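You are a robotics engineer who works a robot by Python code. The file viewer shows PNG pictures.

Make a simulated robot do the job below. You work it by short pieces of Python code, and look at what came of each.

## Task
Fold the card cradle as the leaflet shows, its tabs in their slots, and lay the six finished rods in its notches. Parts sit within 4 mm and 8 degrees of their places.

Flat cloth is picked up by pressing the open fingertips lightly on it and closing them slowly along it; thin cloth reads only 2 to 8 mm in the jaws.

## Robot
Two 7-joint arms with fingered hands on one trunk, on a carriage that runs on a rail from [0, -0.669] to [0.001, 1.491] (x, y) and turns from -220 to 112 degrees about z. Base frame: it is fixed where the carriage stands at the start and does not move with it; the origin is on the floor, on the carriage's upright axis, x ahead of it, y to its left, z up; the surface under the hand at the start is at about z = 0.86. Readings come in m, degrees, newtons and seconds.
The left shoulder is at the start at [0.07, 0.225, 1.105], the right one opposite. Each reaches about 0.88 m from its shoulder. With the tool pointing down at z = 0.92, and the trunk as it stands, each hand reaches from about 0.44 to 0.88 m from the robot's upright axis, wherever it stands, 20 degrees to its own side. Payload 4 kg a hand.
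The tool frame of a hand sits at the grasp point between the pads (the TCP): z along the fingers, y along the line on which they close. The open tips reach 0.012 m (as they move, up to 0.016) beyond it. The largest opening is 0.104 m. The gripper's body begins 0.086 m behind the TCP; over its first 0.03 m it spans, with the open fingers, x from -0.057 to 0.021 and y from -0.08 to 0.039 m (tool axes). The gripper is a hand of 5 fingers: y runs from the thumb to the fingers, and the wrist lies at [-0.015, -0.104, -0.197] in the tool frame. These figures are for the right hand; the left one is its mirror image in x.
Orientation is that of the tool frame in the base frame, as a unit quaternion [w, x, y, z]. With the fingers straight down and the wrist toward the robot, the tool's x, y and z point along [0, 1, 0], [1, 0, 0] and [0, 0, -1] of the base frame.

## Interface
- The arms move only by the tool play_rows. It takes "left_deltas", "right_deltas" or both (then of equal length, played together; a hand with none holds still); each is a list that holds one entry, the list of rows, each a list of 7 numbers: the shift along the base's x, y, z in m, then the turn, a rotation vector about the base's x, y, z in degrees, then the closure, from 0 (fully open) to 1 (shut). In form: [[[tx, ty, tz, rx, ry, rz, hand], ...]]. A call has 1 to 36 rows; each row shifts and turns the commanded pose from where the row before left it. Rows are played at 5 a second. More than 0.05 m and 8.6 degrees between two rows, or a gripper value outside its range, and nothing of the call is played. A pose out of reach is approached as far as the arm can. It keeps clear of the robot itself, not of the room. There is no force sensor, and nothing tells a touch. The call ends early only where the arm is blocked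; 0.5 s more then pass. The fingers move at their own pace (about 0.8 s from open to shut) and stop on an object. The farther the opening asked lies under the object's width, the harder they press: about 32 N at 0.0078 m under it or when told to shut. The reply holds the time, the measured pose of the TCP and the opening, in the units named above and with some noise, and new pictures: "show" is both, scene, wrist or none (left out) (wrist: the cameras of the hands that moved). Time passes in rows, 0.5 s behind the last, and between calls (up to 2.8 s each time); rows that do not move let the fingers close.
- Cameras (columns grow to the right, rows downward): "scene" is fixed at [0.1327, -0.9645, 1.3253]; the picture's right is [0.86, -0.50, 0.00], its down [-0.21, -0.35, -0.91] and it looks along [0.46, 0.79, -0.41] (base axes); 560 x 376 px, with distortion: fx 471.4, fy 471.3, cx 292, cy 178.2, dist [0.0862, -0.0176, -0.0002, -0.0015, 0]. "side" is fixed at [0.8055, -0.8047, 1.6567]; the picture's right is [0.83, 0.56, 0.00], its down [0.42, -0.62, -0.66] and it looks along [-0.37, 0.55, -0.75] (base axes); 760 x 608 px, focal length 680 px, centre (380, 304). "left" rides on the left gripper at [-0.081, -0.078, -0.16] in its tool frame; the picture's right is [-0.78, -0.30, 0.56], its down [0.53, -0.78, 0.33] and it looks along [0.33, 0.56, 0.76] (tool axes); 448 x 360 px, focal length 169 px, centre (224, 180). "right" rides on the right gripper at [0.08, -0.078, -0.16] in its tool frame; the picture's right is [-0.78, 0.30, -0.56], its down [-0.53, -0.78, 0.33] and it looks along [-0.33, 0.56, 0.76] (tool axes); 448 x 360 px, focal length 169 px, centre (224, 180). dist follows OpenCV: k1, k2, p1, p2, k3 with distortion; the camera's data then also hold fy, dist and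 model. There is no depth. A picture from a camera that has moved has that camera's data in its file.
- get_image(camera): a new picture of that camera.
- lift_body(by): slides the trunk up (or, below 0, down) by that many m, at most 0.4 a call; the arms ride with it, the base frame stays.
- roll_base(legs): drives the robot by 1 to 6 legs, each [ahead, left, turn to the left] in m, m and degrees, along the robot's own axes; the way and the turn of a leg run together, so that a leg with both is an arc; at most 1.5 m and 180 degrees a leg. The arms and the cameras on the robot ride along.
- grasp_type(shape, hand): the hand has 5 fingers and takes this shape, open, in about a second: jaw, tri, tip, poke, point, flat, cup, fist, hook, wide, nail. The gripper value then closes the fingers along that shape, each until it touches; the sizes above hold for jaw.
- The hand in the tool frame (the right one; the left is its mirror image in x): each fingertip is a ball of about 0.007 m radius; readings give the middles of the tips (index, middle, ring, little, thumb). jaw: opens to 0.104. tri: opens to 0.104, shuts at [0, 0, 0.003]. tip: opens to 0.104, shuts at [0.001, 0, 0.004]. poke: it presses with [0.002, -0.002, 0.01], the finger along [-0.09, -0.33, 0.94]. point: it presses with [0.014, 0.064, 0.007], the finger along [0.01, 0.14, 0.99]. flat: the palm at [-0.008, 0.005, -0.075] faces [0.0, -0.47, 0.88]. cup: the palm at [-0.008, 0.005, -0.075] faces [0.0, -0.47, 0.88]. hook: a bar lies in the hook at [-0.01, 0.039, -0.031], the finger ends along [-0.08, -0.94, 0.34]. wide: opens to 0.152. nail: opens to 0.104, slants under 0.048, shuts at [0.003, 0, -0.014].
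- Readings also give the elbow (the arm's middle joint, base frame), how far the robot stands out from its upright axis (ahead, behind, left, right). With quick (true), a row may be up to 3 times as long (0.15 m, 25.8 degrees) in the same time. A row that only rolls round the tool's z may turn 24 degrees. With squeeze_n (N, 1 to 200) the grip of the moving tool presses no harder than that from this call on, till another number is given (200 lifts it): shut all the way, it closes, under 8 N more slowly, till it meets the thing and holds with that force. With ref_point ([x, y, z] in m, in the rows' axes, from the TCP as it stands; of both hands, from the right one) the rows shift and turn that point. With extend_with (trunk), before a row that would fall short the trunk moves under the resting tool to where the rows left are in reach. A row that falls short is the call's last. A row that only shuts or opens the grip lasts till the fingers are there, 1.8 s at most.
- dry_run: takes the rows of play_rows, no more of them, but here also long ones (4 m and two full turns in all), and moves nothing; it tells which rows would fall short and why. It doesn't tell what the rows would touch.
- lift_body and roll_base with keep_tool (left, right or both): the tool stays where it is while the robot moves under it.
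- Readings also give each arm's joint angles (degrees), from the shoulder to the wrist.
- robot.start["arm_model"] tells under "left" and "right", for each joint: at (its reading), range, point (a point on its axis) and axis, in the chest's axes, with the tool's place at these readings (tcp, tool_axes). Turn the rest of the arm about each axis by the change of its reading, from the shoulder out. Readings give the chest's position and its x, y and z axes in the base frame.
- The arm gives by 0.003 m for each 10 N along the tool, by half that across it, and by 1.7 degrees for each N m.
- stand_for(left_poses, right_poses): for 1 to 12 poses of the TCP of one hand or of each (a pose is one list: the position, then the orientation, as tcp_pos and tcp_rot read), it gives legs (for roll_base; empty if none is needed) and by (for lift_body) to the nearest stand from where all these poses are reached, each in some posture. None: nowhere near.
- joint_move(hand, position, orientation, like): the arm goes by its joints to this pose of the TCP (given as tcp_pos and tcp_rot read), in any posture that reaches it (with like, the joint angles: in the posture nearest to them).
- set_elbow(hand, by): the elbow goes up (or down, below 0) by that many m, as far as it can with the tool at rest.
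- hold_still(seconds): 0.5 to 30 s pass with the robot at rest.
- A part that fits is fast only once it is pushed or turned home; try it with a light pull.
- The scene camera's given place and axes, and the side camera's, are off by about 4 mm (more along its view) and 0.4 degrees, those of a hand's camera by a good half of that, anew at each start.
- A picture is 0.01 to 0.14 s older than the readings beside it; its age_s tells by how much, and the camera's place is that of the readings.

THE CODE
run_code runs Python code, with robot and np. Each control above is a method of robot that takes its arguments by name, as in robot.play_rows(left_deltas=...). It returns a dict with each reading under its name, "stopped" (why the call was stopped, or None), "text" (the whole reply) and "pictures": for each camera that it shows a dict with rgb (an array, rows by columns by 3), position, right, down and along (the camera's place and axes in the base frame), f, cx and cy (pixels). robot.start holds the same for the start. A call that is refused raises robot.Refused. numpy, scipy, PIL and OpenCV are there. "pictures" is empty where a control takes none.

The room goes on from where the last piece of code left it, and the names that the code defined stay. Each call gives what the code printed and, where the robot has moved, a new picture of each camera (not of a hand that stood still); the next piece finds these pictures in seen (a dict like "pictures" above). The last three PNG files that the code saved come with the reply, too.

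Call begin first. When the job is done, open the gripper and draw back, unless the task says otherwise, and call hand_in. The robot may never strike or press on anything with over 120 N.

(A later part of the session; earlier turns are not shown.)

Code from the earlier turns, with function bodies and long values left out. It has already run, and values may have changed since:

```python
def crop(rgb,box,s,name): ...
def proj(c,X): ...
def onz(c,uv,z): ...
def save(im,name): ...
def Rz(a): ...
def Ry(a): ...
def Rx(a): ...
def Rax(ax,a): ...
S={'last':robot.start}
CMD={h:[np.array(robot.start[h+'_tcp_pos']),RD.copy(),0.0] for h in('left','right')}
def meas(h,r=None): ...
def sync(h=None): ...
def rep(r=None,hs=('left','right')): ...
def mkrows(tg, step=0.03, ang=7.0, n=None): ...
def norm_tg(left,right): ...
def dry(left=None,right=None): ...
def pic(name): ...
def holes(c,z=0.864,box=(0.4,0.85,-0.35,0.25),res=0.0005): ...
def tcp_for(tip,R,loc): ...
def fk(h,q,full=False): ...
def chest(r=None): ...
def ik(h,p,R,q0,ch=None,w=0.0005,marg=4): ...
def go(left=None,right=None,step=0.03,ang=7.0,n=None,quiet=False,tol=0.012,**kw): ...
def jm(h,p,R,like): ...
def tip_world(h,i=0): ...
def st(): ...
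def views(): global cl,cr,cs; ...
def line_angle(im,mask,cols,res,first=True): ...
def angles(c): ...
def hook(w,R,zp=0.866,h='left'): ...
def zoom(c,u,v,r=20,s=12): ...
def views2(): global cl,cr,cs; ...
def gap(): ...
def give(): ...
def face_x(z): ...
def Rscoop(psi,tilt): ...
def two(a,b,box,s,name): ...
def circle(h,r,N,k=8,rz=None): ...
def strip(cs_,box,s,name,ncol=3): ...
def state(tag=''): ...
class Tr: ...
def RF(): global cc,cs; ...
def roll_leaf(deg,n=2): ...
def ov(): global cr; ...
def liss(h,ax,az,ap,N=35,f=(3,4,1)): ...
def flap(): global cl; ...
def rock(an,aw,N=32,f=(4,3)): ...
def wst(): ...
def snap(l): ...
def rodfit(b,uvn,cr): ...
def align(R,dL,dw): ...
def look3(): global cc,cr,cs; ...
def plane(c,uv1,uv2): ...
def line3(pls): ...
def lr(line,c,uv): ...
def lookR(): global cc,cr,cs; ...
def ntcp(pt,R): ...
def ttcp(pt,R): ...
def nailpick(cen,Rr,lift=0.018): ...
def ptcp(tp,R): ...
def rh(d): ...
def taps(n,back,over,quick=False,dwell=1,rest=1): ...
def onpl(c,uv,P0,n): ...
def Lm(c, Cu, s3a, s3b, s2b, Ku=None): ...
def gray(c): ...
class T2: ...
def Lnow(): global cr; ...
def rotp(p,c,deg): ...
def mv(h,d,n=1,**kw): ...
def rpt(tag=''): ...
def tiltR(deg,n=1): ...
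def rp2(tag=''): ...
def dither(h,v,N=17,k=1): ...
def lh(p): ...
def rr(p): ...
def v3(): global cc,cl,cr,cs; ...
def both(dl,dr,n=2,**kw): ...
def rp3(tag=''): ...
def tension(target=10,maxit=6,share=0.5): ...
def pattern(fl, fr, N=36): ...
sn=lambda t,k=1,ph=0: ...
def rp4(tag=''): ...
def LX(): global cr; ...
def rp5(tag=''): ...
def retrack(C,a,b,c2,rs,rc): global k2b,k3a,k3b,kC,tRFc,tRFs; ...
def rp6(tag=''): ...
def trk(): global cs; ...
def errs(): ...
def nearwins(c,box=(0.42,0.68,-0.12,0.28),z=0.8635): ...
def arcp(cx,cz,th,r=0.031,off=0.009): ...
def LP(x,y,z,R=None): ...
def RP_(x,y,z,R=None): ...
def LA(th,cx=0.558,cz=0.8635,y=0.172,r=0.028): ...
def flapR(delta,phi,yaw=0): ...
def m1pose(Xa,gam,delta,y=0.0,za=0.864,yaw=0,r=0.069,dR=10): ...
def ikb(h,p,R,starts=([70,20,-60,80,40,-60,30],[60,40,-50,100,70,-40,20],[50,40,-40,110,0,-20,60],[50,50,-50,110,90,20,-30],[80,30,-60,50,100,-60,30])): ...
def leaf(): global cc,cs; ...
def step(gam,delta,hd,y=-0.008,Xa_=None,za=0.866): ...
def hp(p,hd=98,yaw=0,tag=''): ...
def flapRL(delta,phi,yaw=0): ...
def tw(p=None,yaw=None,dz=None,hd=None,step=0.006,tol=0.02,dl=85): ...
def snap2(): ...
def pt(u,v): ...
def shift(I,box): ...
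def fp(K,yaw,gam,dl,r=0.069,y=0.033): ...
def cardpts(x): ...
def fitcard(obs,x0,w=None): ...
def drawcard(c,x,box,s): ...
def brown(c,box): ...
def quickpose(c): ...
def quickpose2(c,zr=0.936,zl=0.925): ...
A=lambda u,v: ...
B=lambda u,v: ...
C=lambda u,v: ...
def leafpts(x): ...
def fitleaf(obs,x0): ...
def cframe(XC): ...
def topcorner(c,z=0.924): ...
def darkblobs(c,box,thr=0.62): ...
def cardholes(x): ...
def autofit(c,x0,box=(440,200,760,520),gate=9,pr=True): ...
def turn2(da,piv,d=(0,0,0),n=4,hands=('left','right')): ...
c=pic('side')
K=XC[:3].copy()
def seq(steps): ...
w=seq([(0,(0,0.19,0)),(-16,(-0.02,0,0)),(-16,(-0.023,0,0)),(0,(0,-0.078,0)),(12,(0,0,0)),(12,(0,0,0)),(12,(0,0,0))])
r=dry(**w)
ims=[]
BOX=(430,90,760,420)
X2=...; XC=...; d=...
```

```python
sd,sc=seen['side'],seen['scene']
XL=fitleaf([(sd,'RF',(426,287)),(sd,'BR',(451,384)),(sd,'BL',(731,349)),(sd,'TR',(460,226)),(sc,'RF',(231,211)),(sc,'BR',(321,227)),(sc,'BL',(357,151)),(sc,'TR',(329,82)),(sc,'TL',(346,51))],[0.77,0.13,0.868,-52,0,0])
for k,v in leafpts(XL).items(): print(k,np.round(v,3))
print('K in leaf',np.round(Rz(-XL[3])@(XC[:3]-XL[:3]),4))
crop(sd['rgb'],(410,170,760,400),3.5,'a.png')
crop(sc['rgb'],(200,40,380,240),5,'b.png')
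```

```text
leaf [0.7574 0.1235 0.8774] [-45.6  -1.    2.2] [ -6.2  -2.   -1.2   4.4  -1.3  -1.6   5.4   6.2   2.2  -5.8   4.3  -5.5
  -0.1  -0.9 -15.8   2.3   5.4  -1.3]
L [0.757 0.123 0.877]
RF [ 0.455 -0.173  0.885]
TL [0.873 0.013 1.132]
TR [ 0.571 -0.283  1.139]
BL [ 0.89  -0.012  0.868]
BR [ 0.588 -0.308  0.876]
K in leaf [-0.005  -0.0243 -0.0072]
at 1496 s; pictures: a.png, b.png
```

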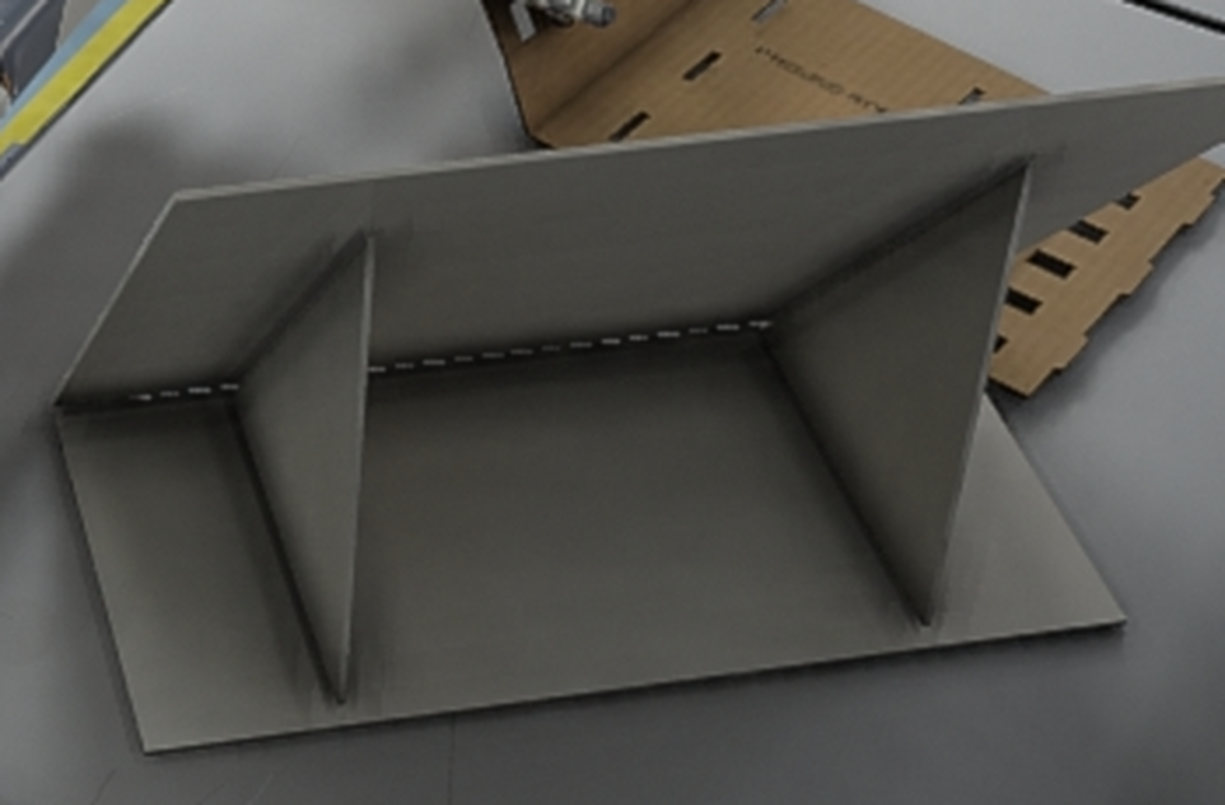

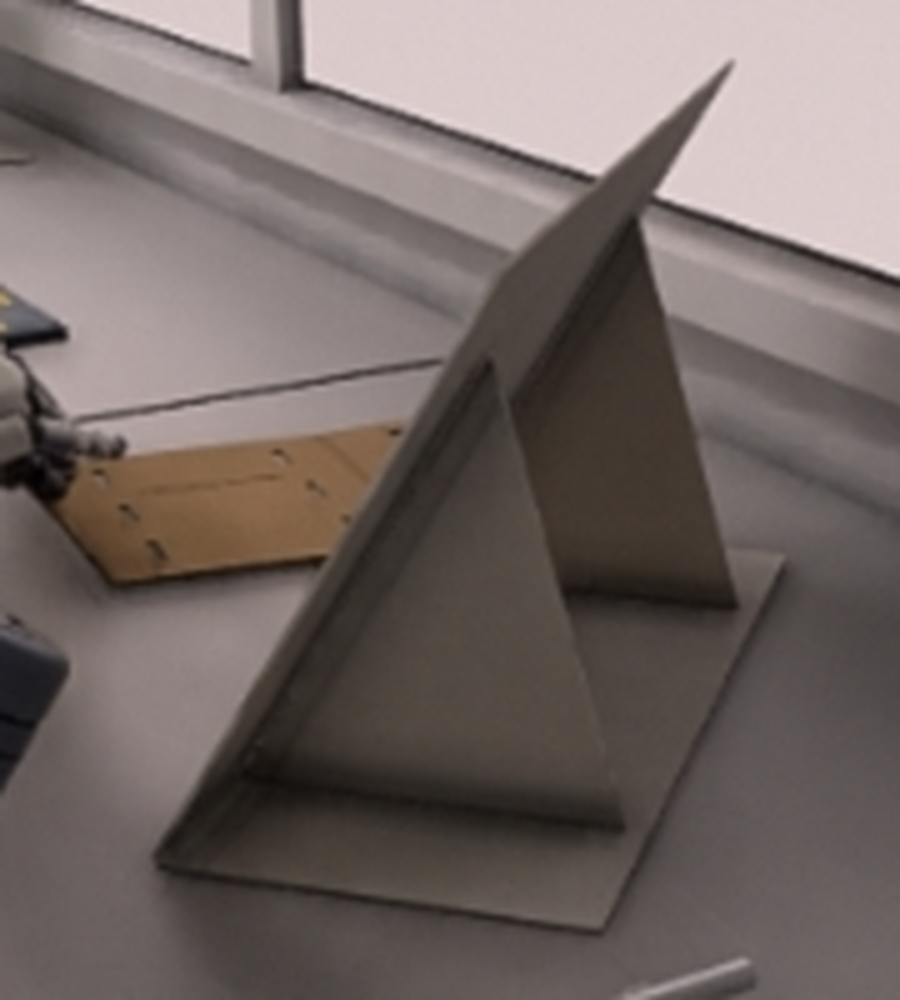

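```python
A=lambda u,v:(410+u/3.5-.5,170+v/3.5-.5); B=lambda u,v:(200+u/5-.5,40+v/5-.5)
XL=fitleaf([(sd,'RF',A(55,407)),(sd,'BR',A(143,752)),(sd,'BL',A(1126,622)),(sd,'TR',A(175,195)),(sc,'RF',B(153,857)),(sc,'BR',B(603,930)),(sc,'BL',B(785,555)),(sc,'TR',B(498,278)),(sc,'TL',B(733,60))],[0.77,0.13,0.868,-52,0,0])
for k,v in leafpts(XL).items(): print(k,np.round(v,3))
XC=fitcard([(sd,'Nr',A(530,140)),(sc,'Nr',B(115,585)),(sd,'FFr',A(1025,397)),(sd,'FFl',(760.5,218)),(sd,'Nl',(624,156)),(sc,'Kl',B(322,436))],XC,w=[1,1,300,.001,.3,.3,.1,.1,.3,.3])
print('K in leaf',np.round(Rz(-XL[3])@(XC[:3]-XL[:3]),4))
save(drawcard(sd,XC,(500,100,760,320),4),'a.png')
```

```text
leaf [0.7646 0.1336 0.865 ] [-47.3   0.3  -0.3] [-0.5  1.   0.6  0.3  0.8  0.2 -0.1  1.6 -1.   0.5 -1.9 -0.2 -0.1  0.1
 -0.7 -2.9 -0.1  0.2]
L [0.765 0.134 0.865]
RF [ 0.454 -0.153  0.862]
TL [0.864 0.023 1.126]
TR [ 0.553 -0.263  1.123]
BL [ 0.893 -0.006  0.864]
BR [ 0.582 -0.293  0.862]
x [0.7337 0.1035 0.8675] [-10.   -1.3   0.1  55.5  -3.3   4.9  -0.8] res [-1.7 -0.4 -1.2 -0.7  1.1  0.6  1.2  0.5 -0.3  0.6 -1.2 -0.6]
K in leaf [ 0.0012 -0.0431  0.0025]
at 1496 s; pictures: a.png
```

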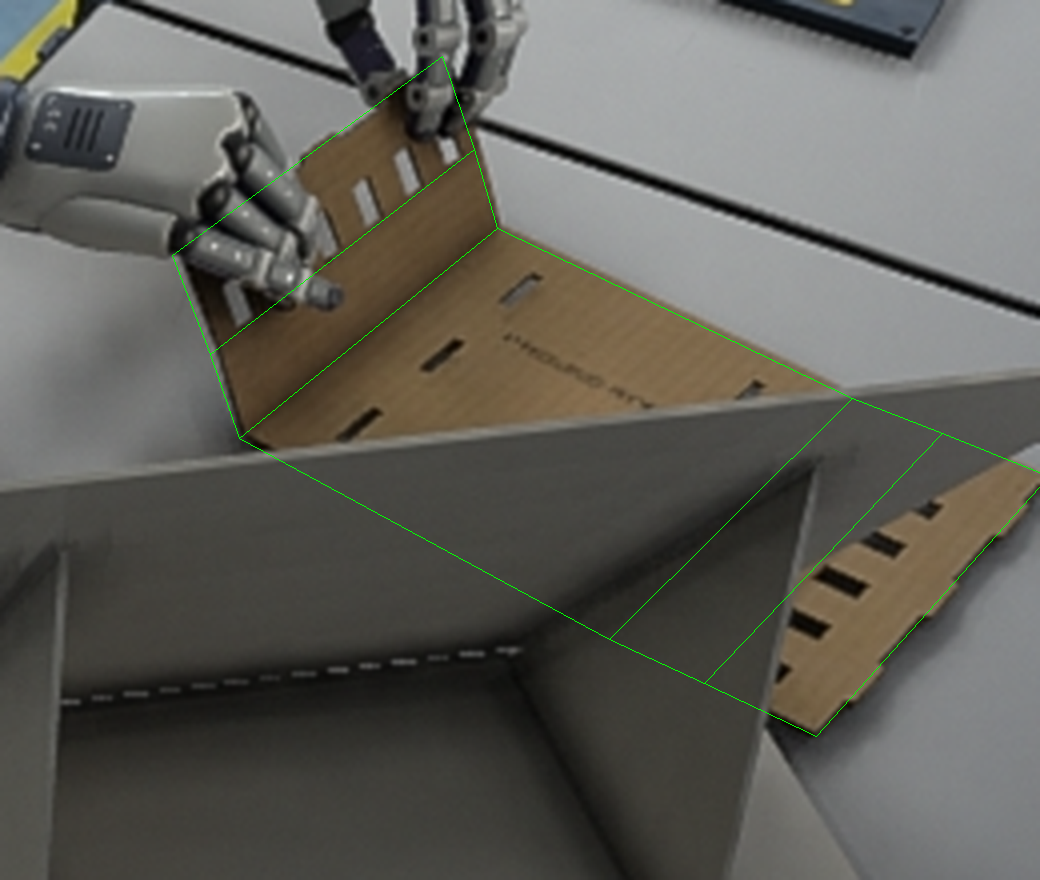

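```python
def footcorners(c,XL):
    # refine BR / BL / RF from the foot's dark outline by template-free corner search around the prediction
    return {k:proj(c,leafpts(XL)[k]) for k in('RF','BR','BL')}
ims=[];ims2=[]
K=XC[:3].copy(); d=np.array([-0.025,-0.015,0]); turn2(-5,K,d=d,n=6); snap2(); K=K+d
print(errs(),S['last']['left_elbow'],S['last']['right_elbow'])
crop(ims[-1]['rgb'],(300,100,760,480),2.8,'a.png')
```

```text
[array([1.1, 1.6, 0.4]), array([1.3, 1.3, 0.5])] [0.0746, 0.5383, 1.0509] [0.3331, -0.1827, 0.9776]
at 1498 s; pictures: scene, right, left, side, a.png
```

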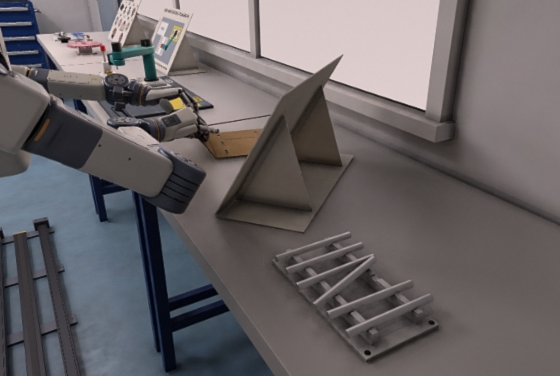

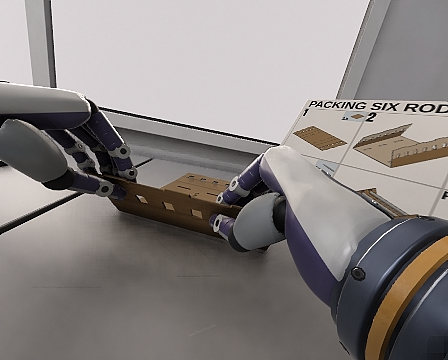

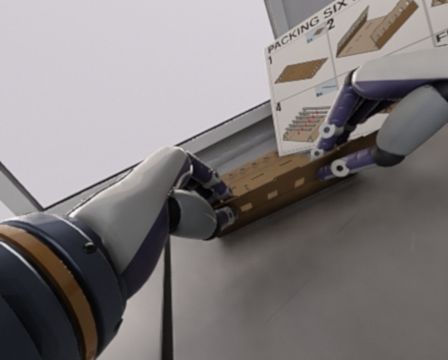

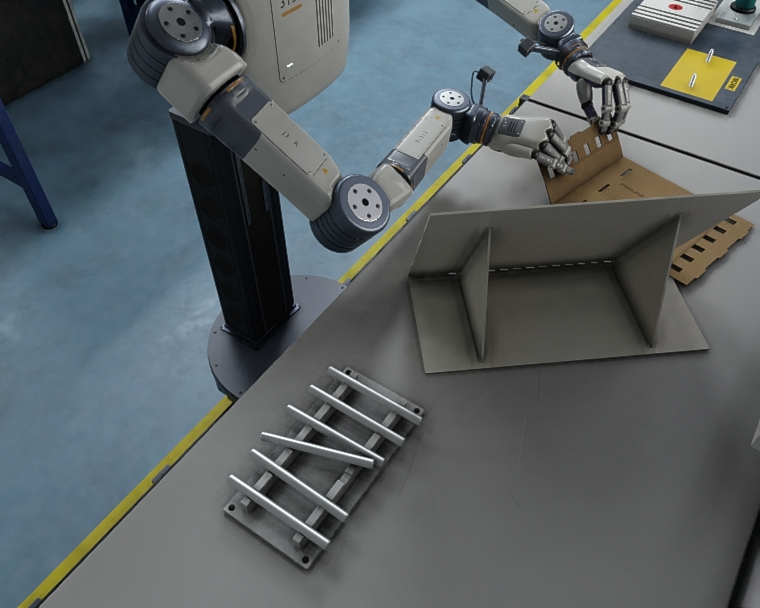

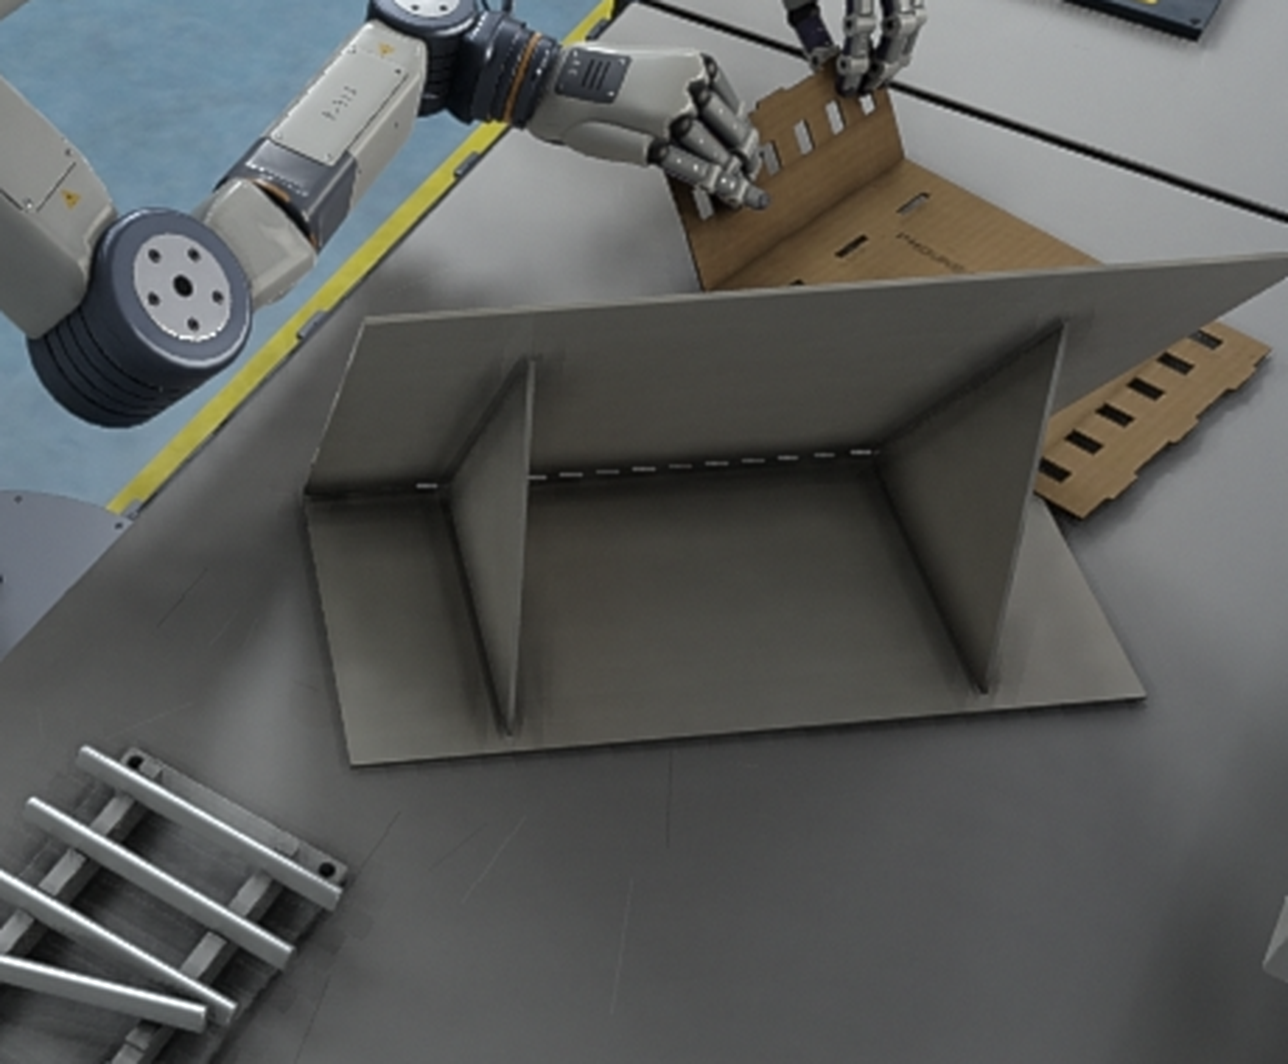

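```python
sd=ims[-1]; A=lambda u,v:(300+u/2.8-.5,100+v/2.8-.5)
def st(sd,BR,BL,FFr,FFl,zc=0.866):
    b1,b2=onz(sd,BR,0.863),onz(sd,BL,0.863); f1,f2=onz(sd,FFr,zc+0.003),onz(sd,FFl,zc)
    yl=np.degrees(np.arctan2(-(b2-b1)[0],(b2-b1)[1])); yc=np.degrees(np.arctan2(-(f2-f1)[0],(f2-f1)[1]))
    L=b2-Rz(yl)@np.array([0.19,0,0]); K=f1-Rz(yc)@np.array([0.088,0,0])
    print('BR',np.round(b1,3),'leaf yaw %.1f card yaw %.1f psi %.1f'%(yl,yc,yc-yl),'K',np.round(K,3),'K in leaf',np.round((Rz(-yl)@(K-L))[:2],4),'len',np.round([np.linalg.norm(b2-b1),np.linalg.norm(f2-f1)],3))
    return b1,K
BRp,K=st(sd,A(351,765),A(1146,696),A(1080,517),A(1272,348))
d=np.array([-0.012,-0.351-BRp[1],0]); turn2(0,K,d=d,n=6); snap2(); K=K+d; print(errs())
turn2(6,K,n=5); snap2(); print(errs(),S['last']['left_elbow'],S['last']['right_elbow'])
strip(ims[-2:],(300,130,760,450),2,'a.png',2)
```

```text
BR [ 0.541 -0.297  0.863] leaf yaw -50.1 card yaw -14.3 psi 35.8 K [0.711 0.099 0.869] K in leaf [-0.004  -0.0386] len [0.423 0.219]
[array([1.8, 2. , 1.3]), array([0.7, 0.8, 0.8])]
[array([2.1, 3.7, 2.1]), array([1.4, 3. , 1.3])] [0.0987, 0.5577, 1.1082] [0.3363, -0.2757, 0.9789]
at 1501 s; pictures: scene, right, left, side, a.png
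```

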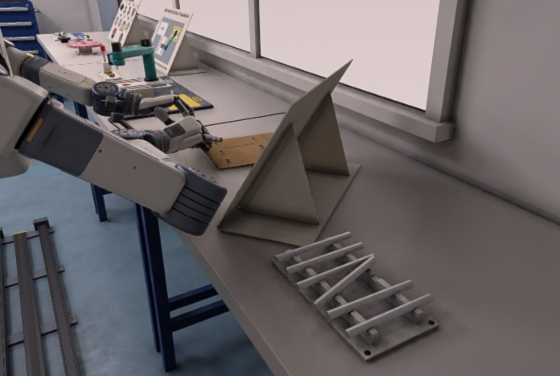

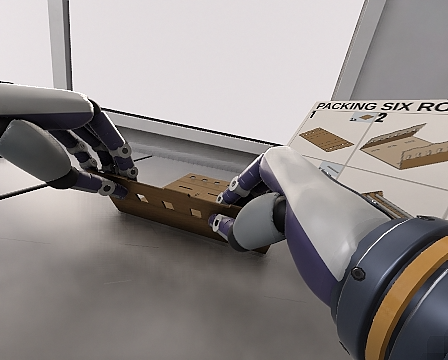

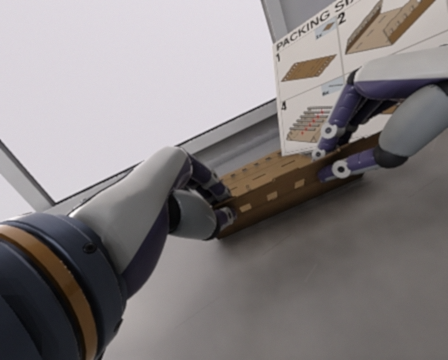

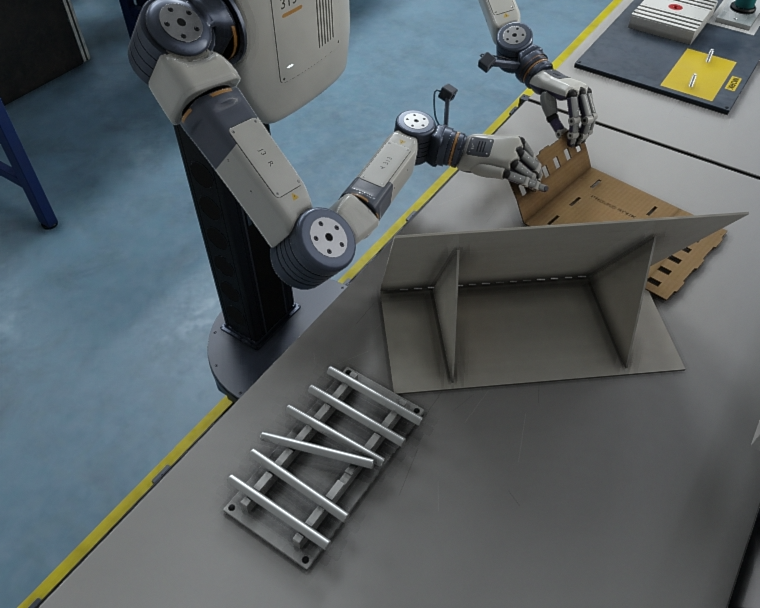

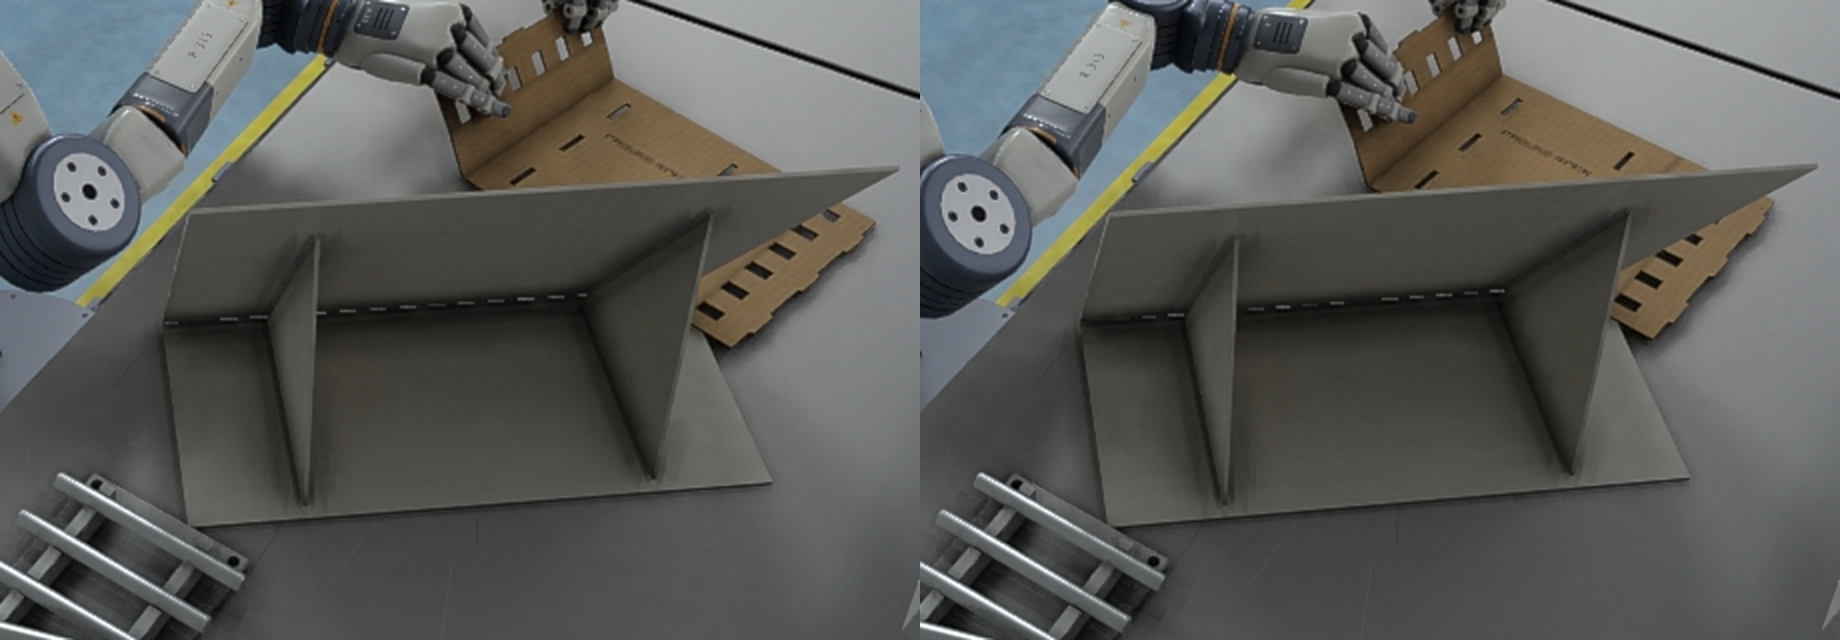

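```python
ims=[];ims2=[]
for i in range(2):
    turn2(6,K,n=5); snap2(); print(errs(),S['last']['left_gripper_width'],S['last']['right_gripper_width'],S['last']['right_elbow'])
strip(ims[-2:],(300,130,760,450),2,'a.png',2)
```

```text
[array([1.3, 4.9, 0.7]), array([-0.6,  3.3, -0.8])] 0.0006 0.0 [0.3299, -0.3162, 0.9872]
[array([0.2, 5. , 1.4]), array([-0.3,  2.9,  0.4])] 0.0005 0.0 [0.3296, -0.3559, 1.004]
at 1505 s; pictures: scene, right, left, side, a.png
```

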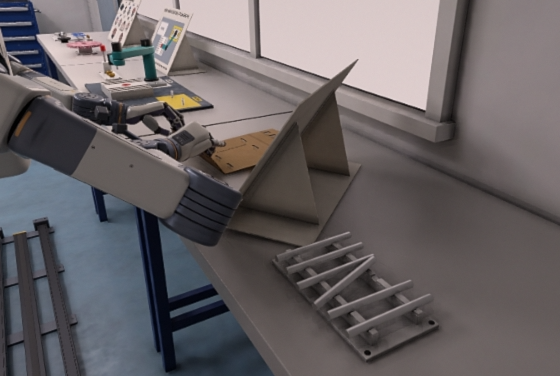

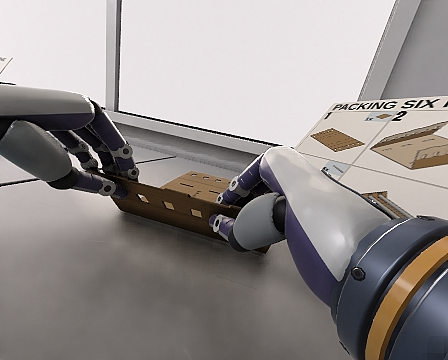

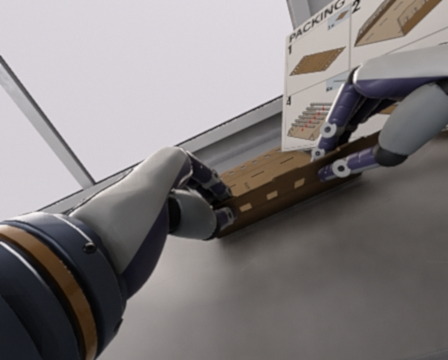

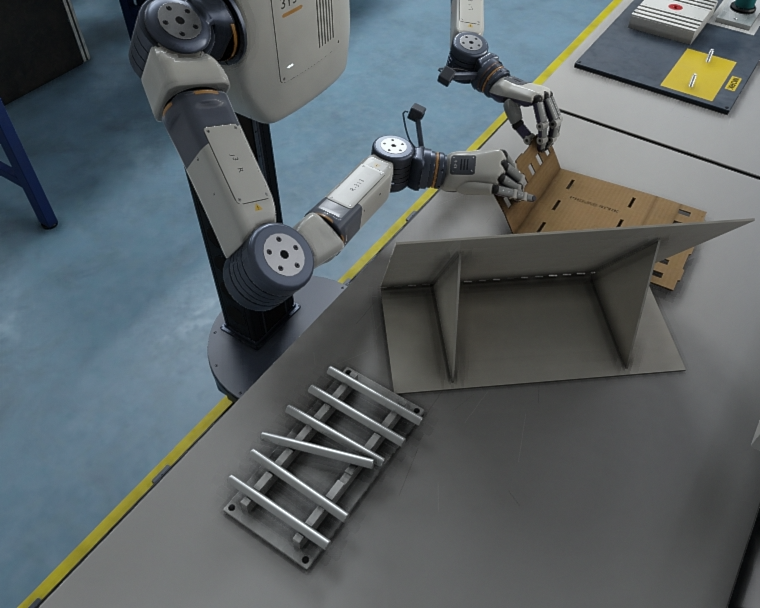

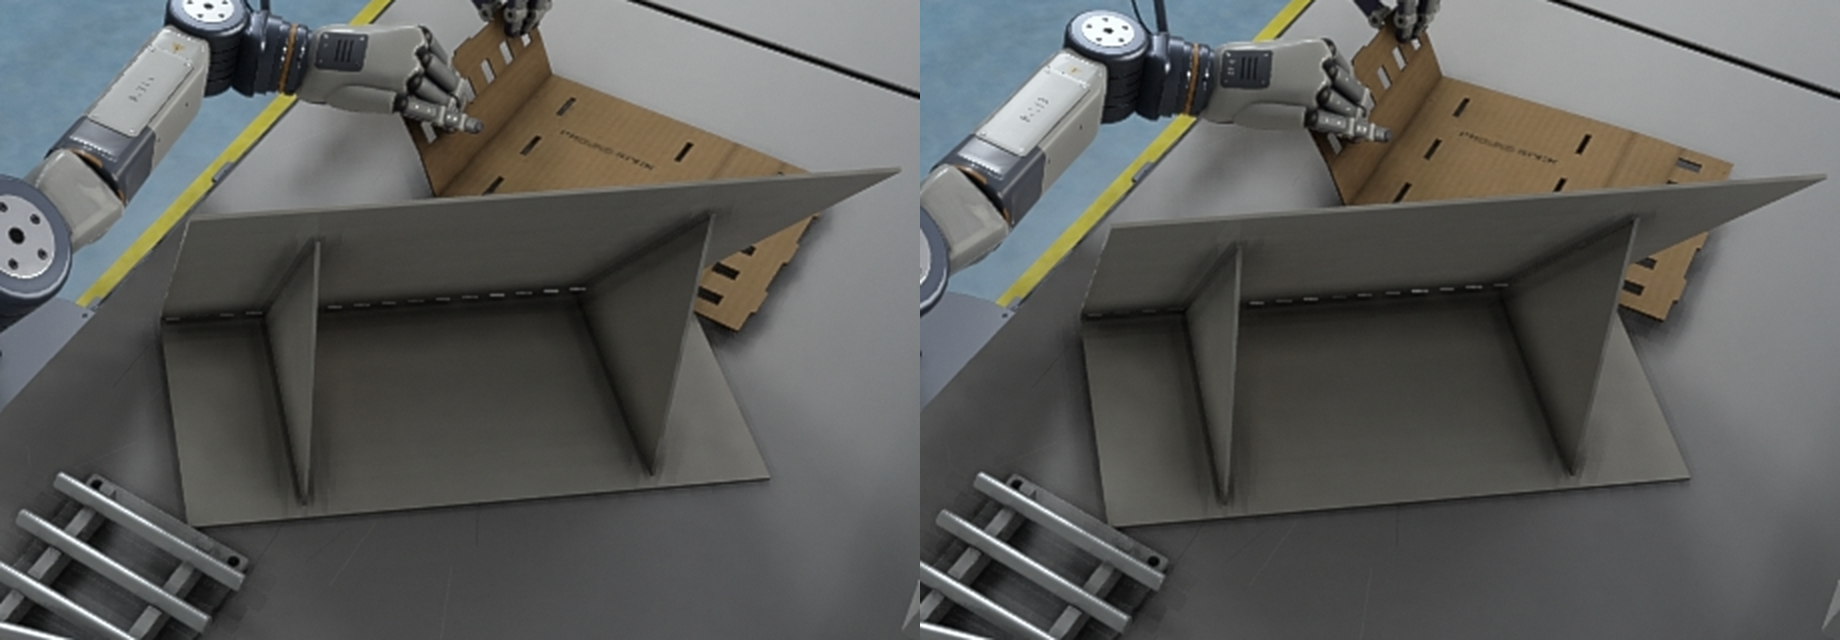

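```python
ims=[];ims2=[]
for i in range(2):
    turn2(6,K,n=5); snap2(); print(errs(),S['last']['left_gripper_width'],S['last']['right_gripper_width'],S['last']['right_elbow'],S['last']['left_elbow'])
strip(ims[-2:],(300,130,760,450),2,'a.png',2)
strip(ims2[-2:],(120,40,400,280),3,'b.png',2)
```

```text
[array([ 0.7,  2.1, -0.2]), array([1.2, 0.2, 0.8])] 0.0003 0.0 [0.3189, -0.3967, 1.0274] [0.1126, 0.5228, 1.0266]
[array([ 1.4,  4. , -0.2]), array([-1. ,  2.3,  1.9])] 0.0003 0.0 [0.3013, -0.4314, 1.0415] [0.1231, 0.486, 0.9742]
at 1510 s; pictures: scene, right, left, side, a.png, b.png
```

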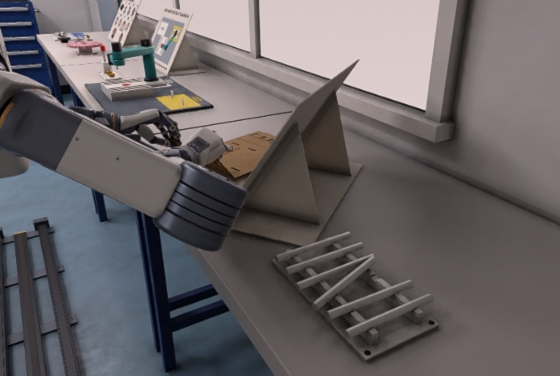

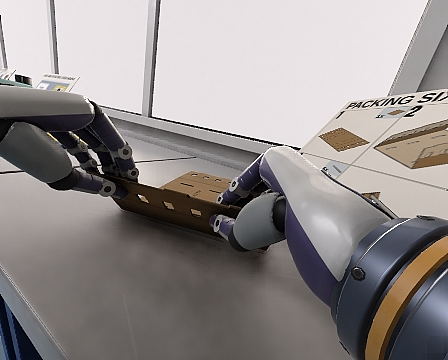

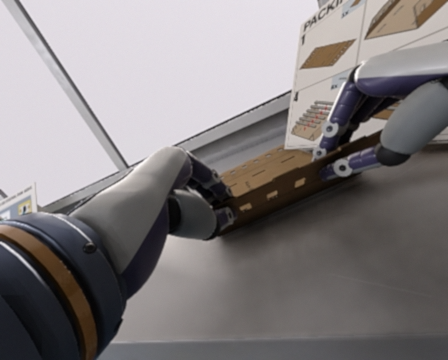

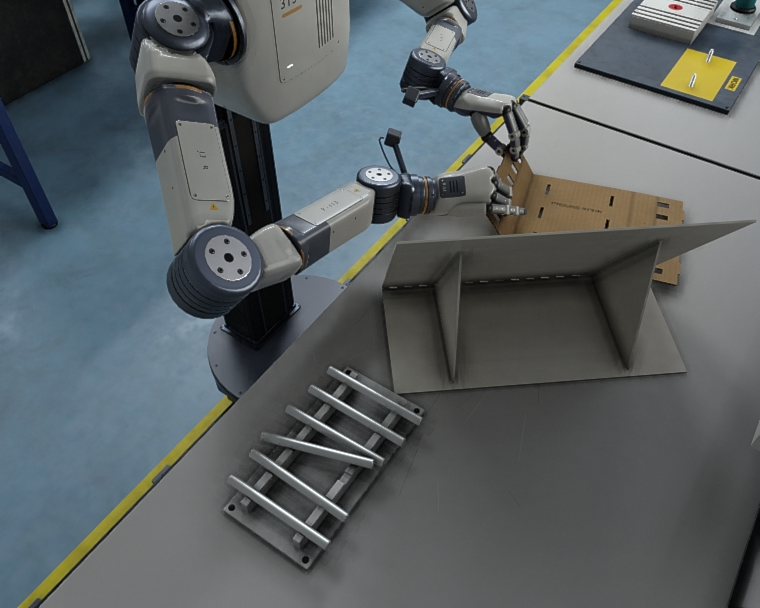

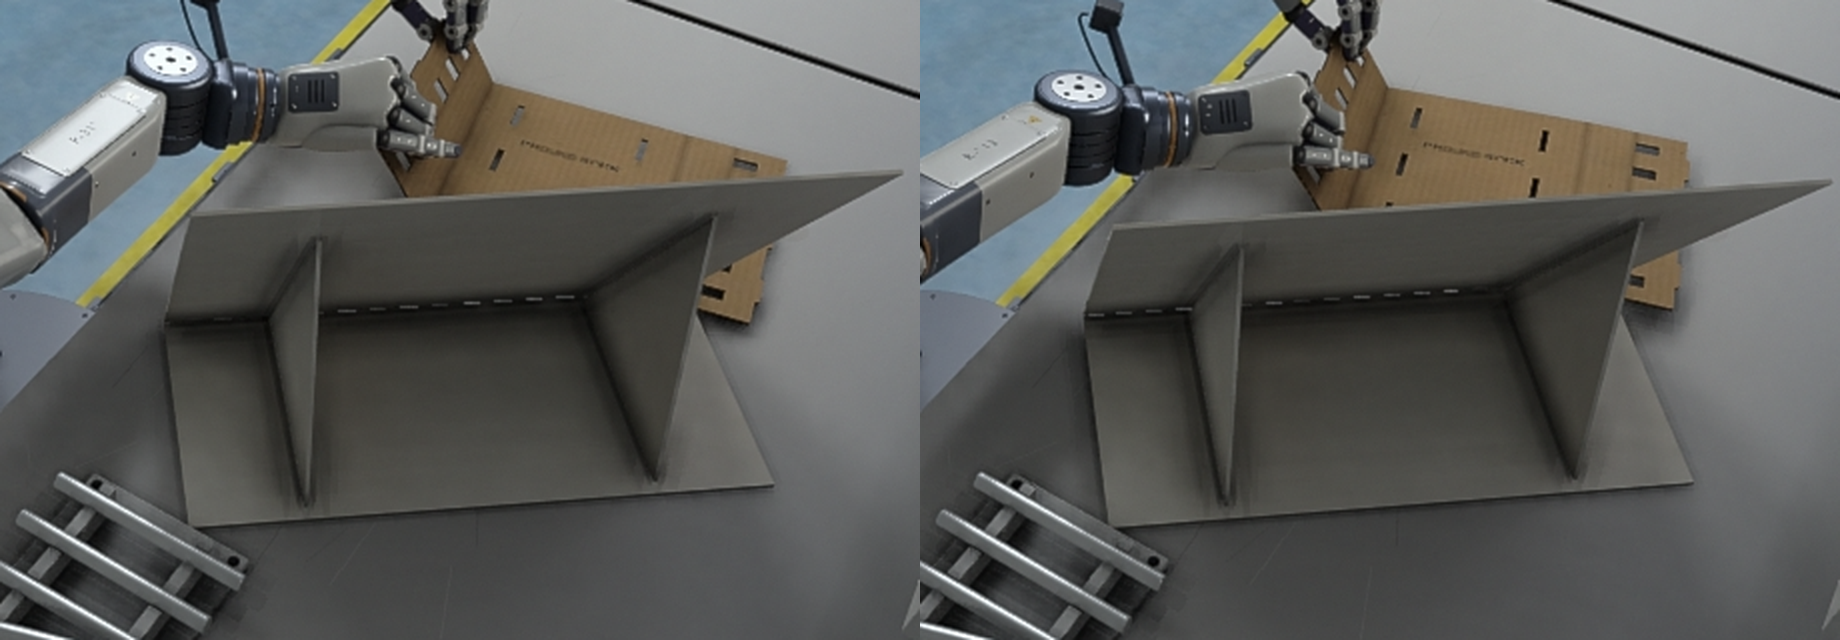

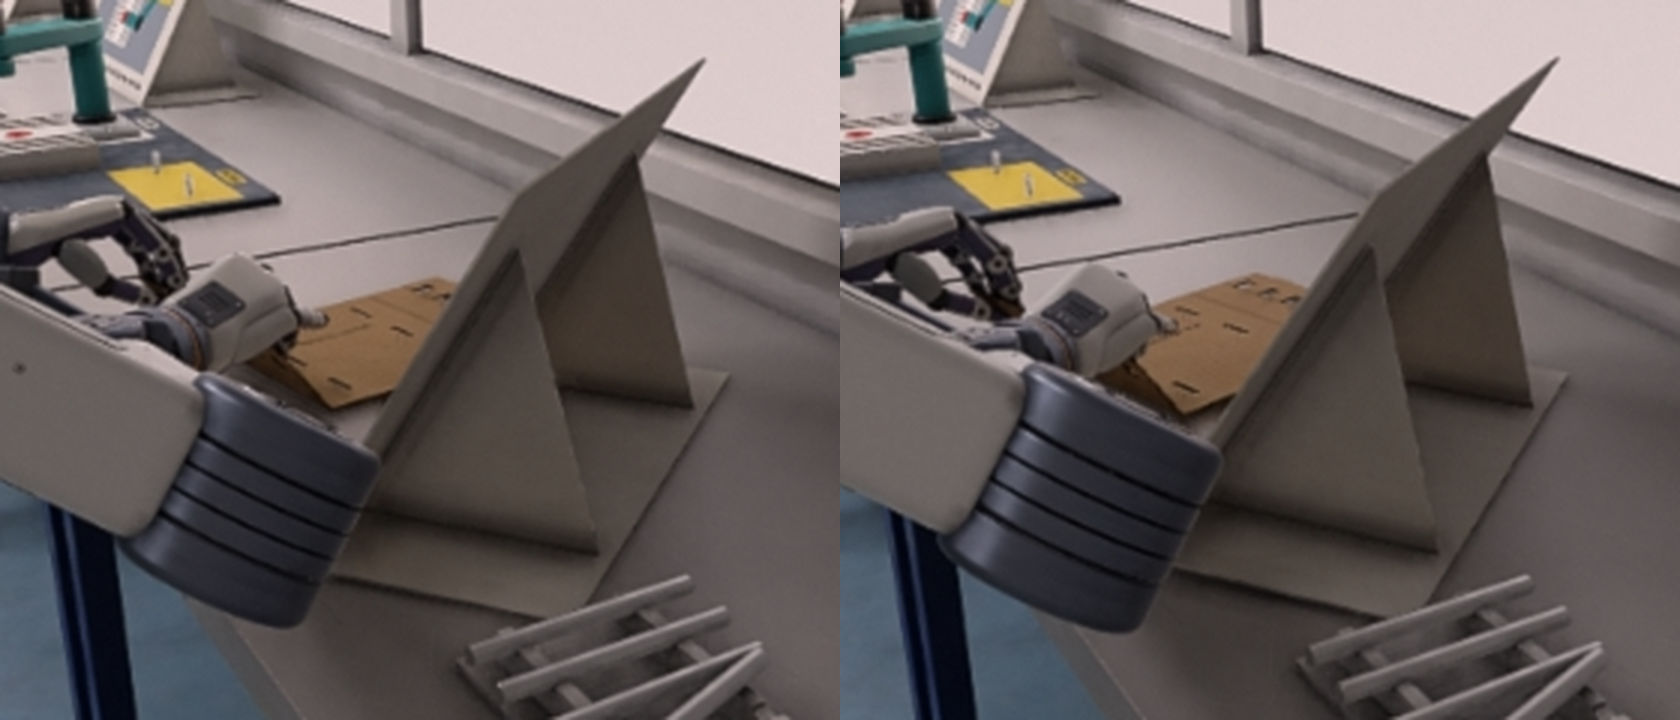

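```python
A=lambda u,v:(300+(u-920)/2-.5,130+v/2-.5)
BRp,Km=st(ims[-1],A(1108,527),A(1693,483),A(1673,310),A(1687,141))
def wristgap(BRp,yl):
    p,R=meas('right'); out=[]
    L=BRp-Rz(yl)@np.array([0.19,-0.423,0])
    for nm,loc in(('wrist',(-0.015,-0.104,-0.197)),('palm',(-0.045,-0.03,-0.10)),('little',S['last']['right_fingertips'][3])):
        w=Rz(-yl)@(p+R@np.array(loc)-L); dn=-0.866*w[0]+0.5*w[2]; dy=min(0,w[1]+0.423)
        out.append((nm,round(float(np.hypot(dn,dy)),3)))
    return out
print(wristgap(BRp,-50.3))
ims=[];ims2=[]
for i in range(2):
    turn2(6,K,n=5); snap2(); print(errs(),S['last']['left_gripper_width'],S['last']['right_gripper_width'],S['last']['right_elbow'],S['last']['left_elbow'],wristgap(BRp,-50.3))
strip(ims[-2:],(300,130,760,450),2,'a.png',2)
strip(ims2[-2:],(120,40,400,280),3,'b.png',2)
```

```text
BR [ 0.523 -0.351  0.863] leaf yaw -51.0 card yaw 14.5 psi 65.4 K [0.699 0.046 0.869] K in leaf [-0.0071 -0.0346] len [0.421 0.223]
[('wrist', 0.149), ('palm', 0.115), ('little', 0.113)]
[array([ 0.9,  3.9, -0.3]), array([-0.4,  2.3,  0.8])] 0.0003 0.0 [0.2827, -0.4534, 1.0556] [0.1289, 0.4358, 0.9255] [('wrist', 0.113), ('palm', 0.09), ('little', 0.099)]
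[array([1.2, 3.9, 0.4]), array([-0. ,  1.8,  0.5])] 0.0002 0.0 [0.2611, -0.4731, 1.0534] [0.1348, 0.3784, 0.888] [('wrist', 0.076), ('palm', 0.064), ('little', 0.084)]
at 1513 s; pictures: scene, right, left, side, a.png, b.png
```

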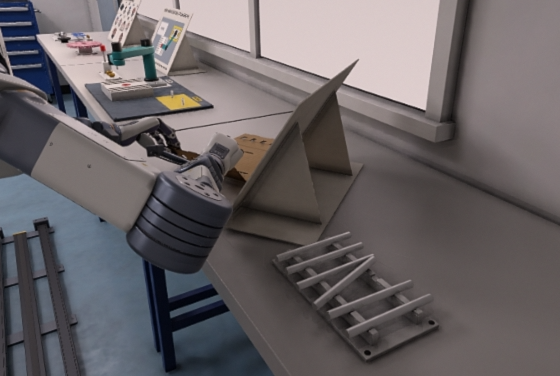

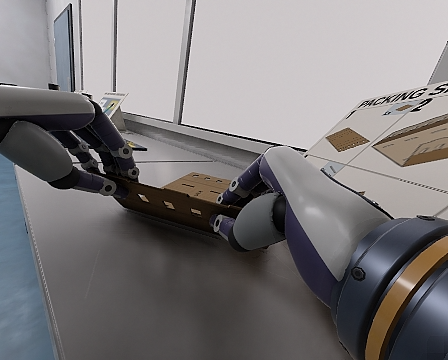

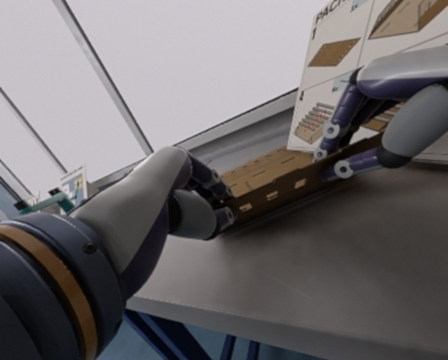

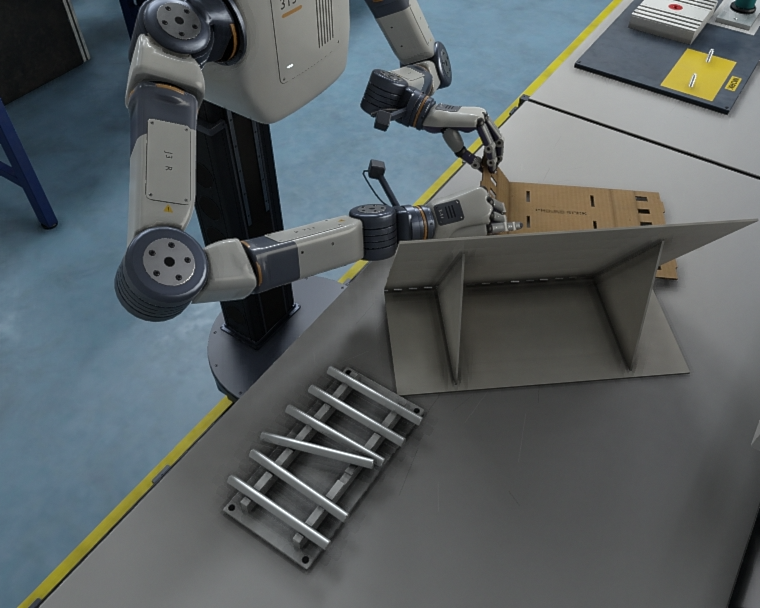

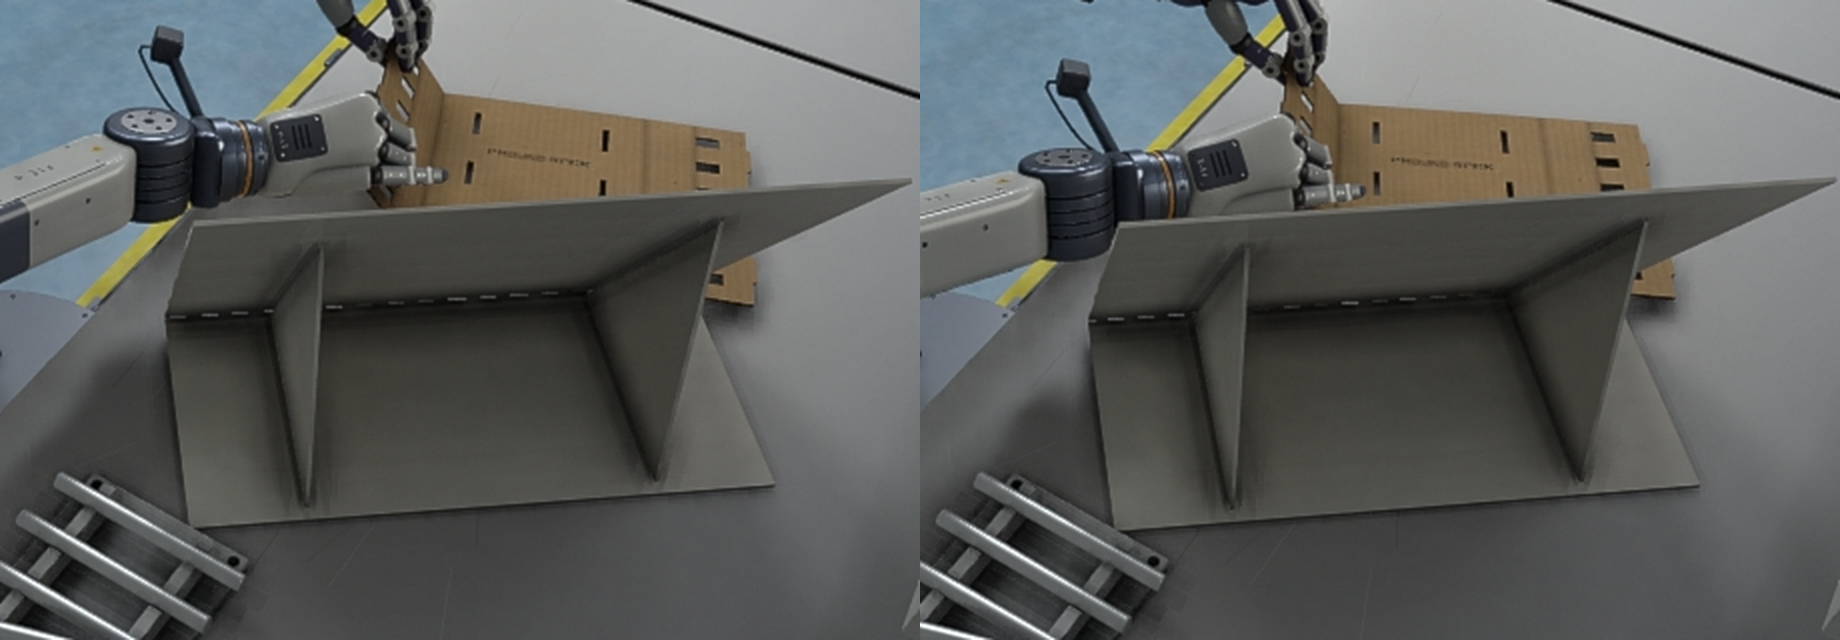

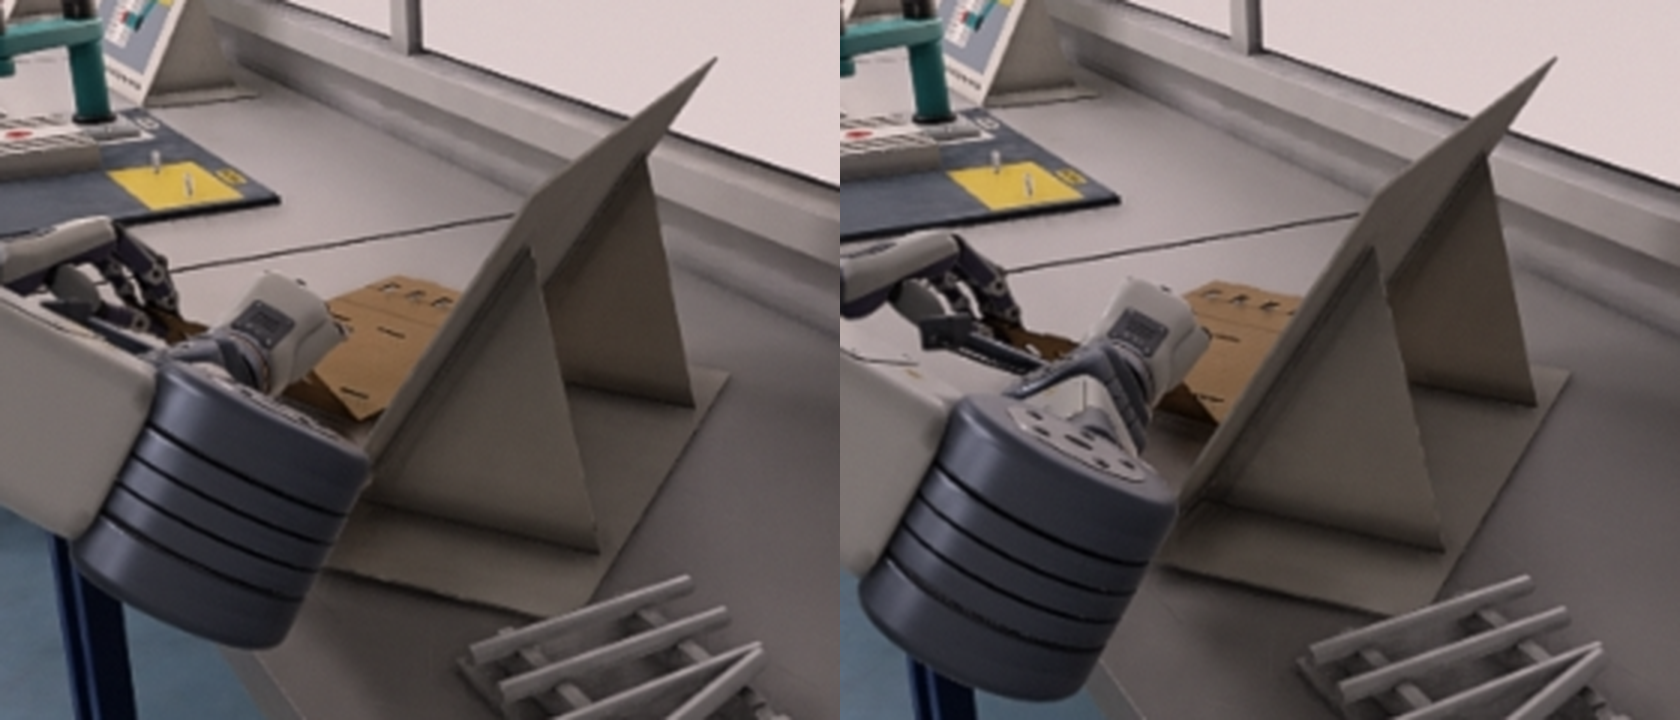

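```python
ims=[];ims2=[]
turn2(-1.5,K,n=2); snap2(); print(errs())
sd=ims[-1]; cr=pic('right'); cl=pic('left')
X2=XC.copy(); X2[:3]=[0.70,0.046,0.872]; X2[3]=26; X2[4]=-2.5
XC=autofit(sd,X2,box=(470,150,700,240),gate=9)
save(drawcard(sd,XC,(440,140,720,300),4),'a.png')
save(drawcard(cr,XC,(80,130,330,290),4.5),'b.png')
save(drawcard(cl,XC,(180,90,430,260),4.5),'c.png')
a,n,v=cframe(XC); q=cardpts(XC)
for h in('left','right'):
    d=meas(h)[0]-q['NFr']; print(h,np.round([d@a,d@n,d@v],4))
```

```text
[array([ 0.2,  2.1, -0.8]), array([-0.1, -0.2, -0. ])]
card [0.704  0.0407 0.8721] [25.5 -2.8  0.1 54.6 -3.5  2.1 -1.3] 6 rms 0.31
left [ 0.0203 -0.0004  0.1811]
right [0.0299 0.004  0.0619]
at 1514 s; pictures: scene, right, left, side, a.png, b.png, c.png
```

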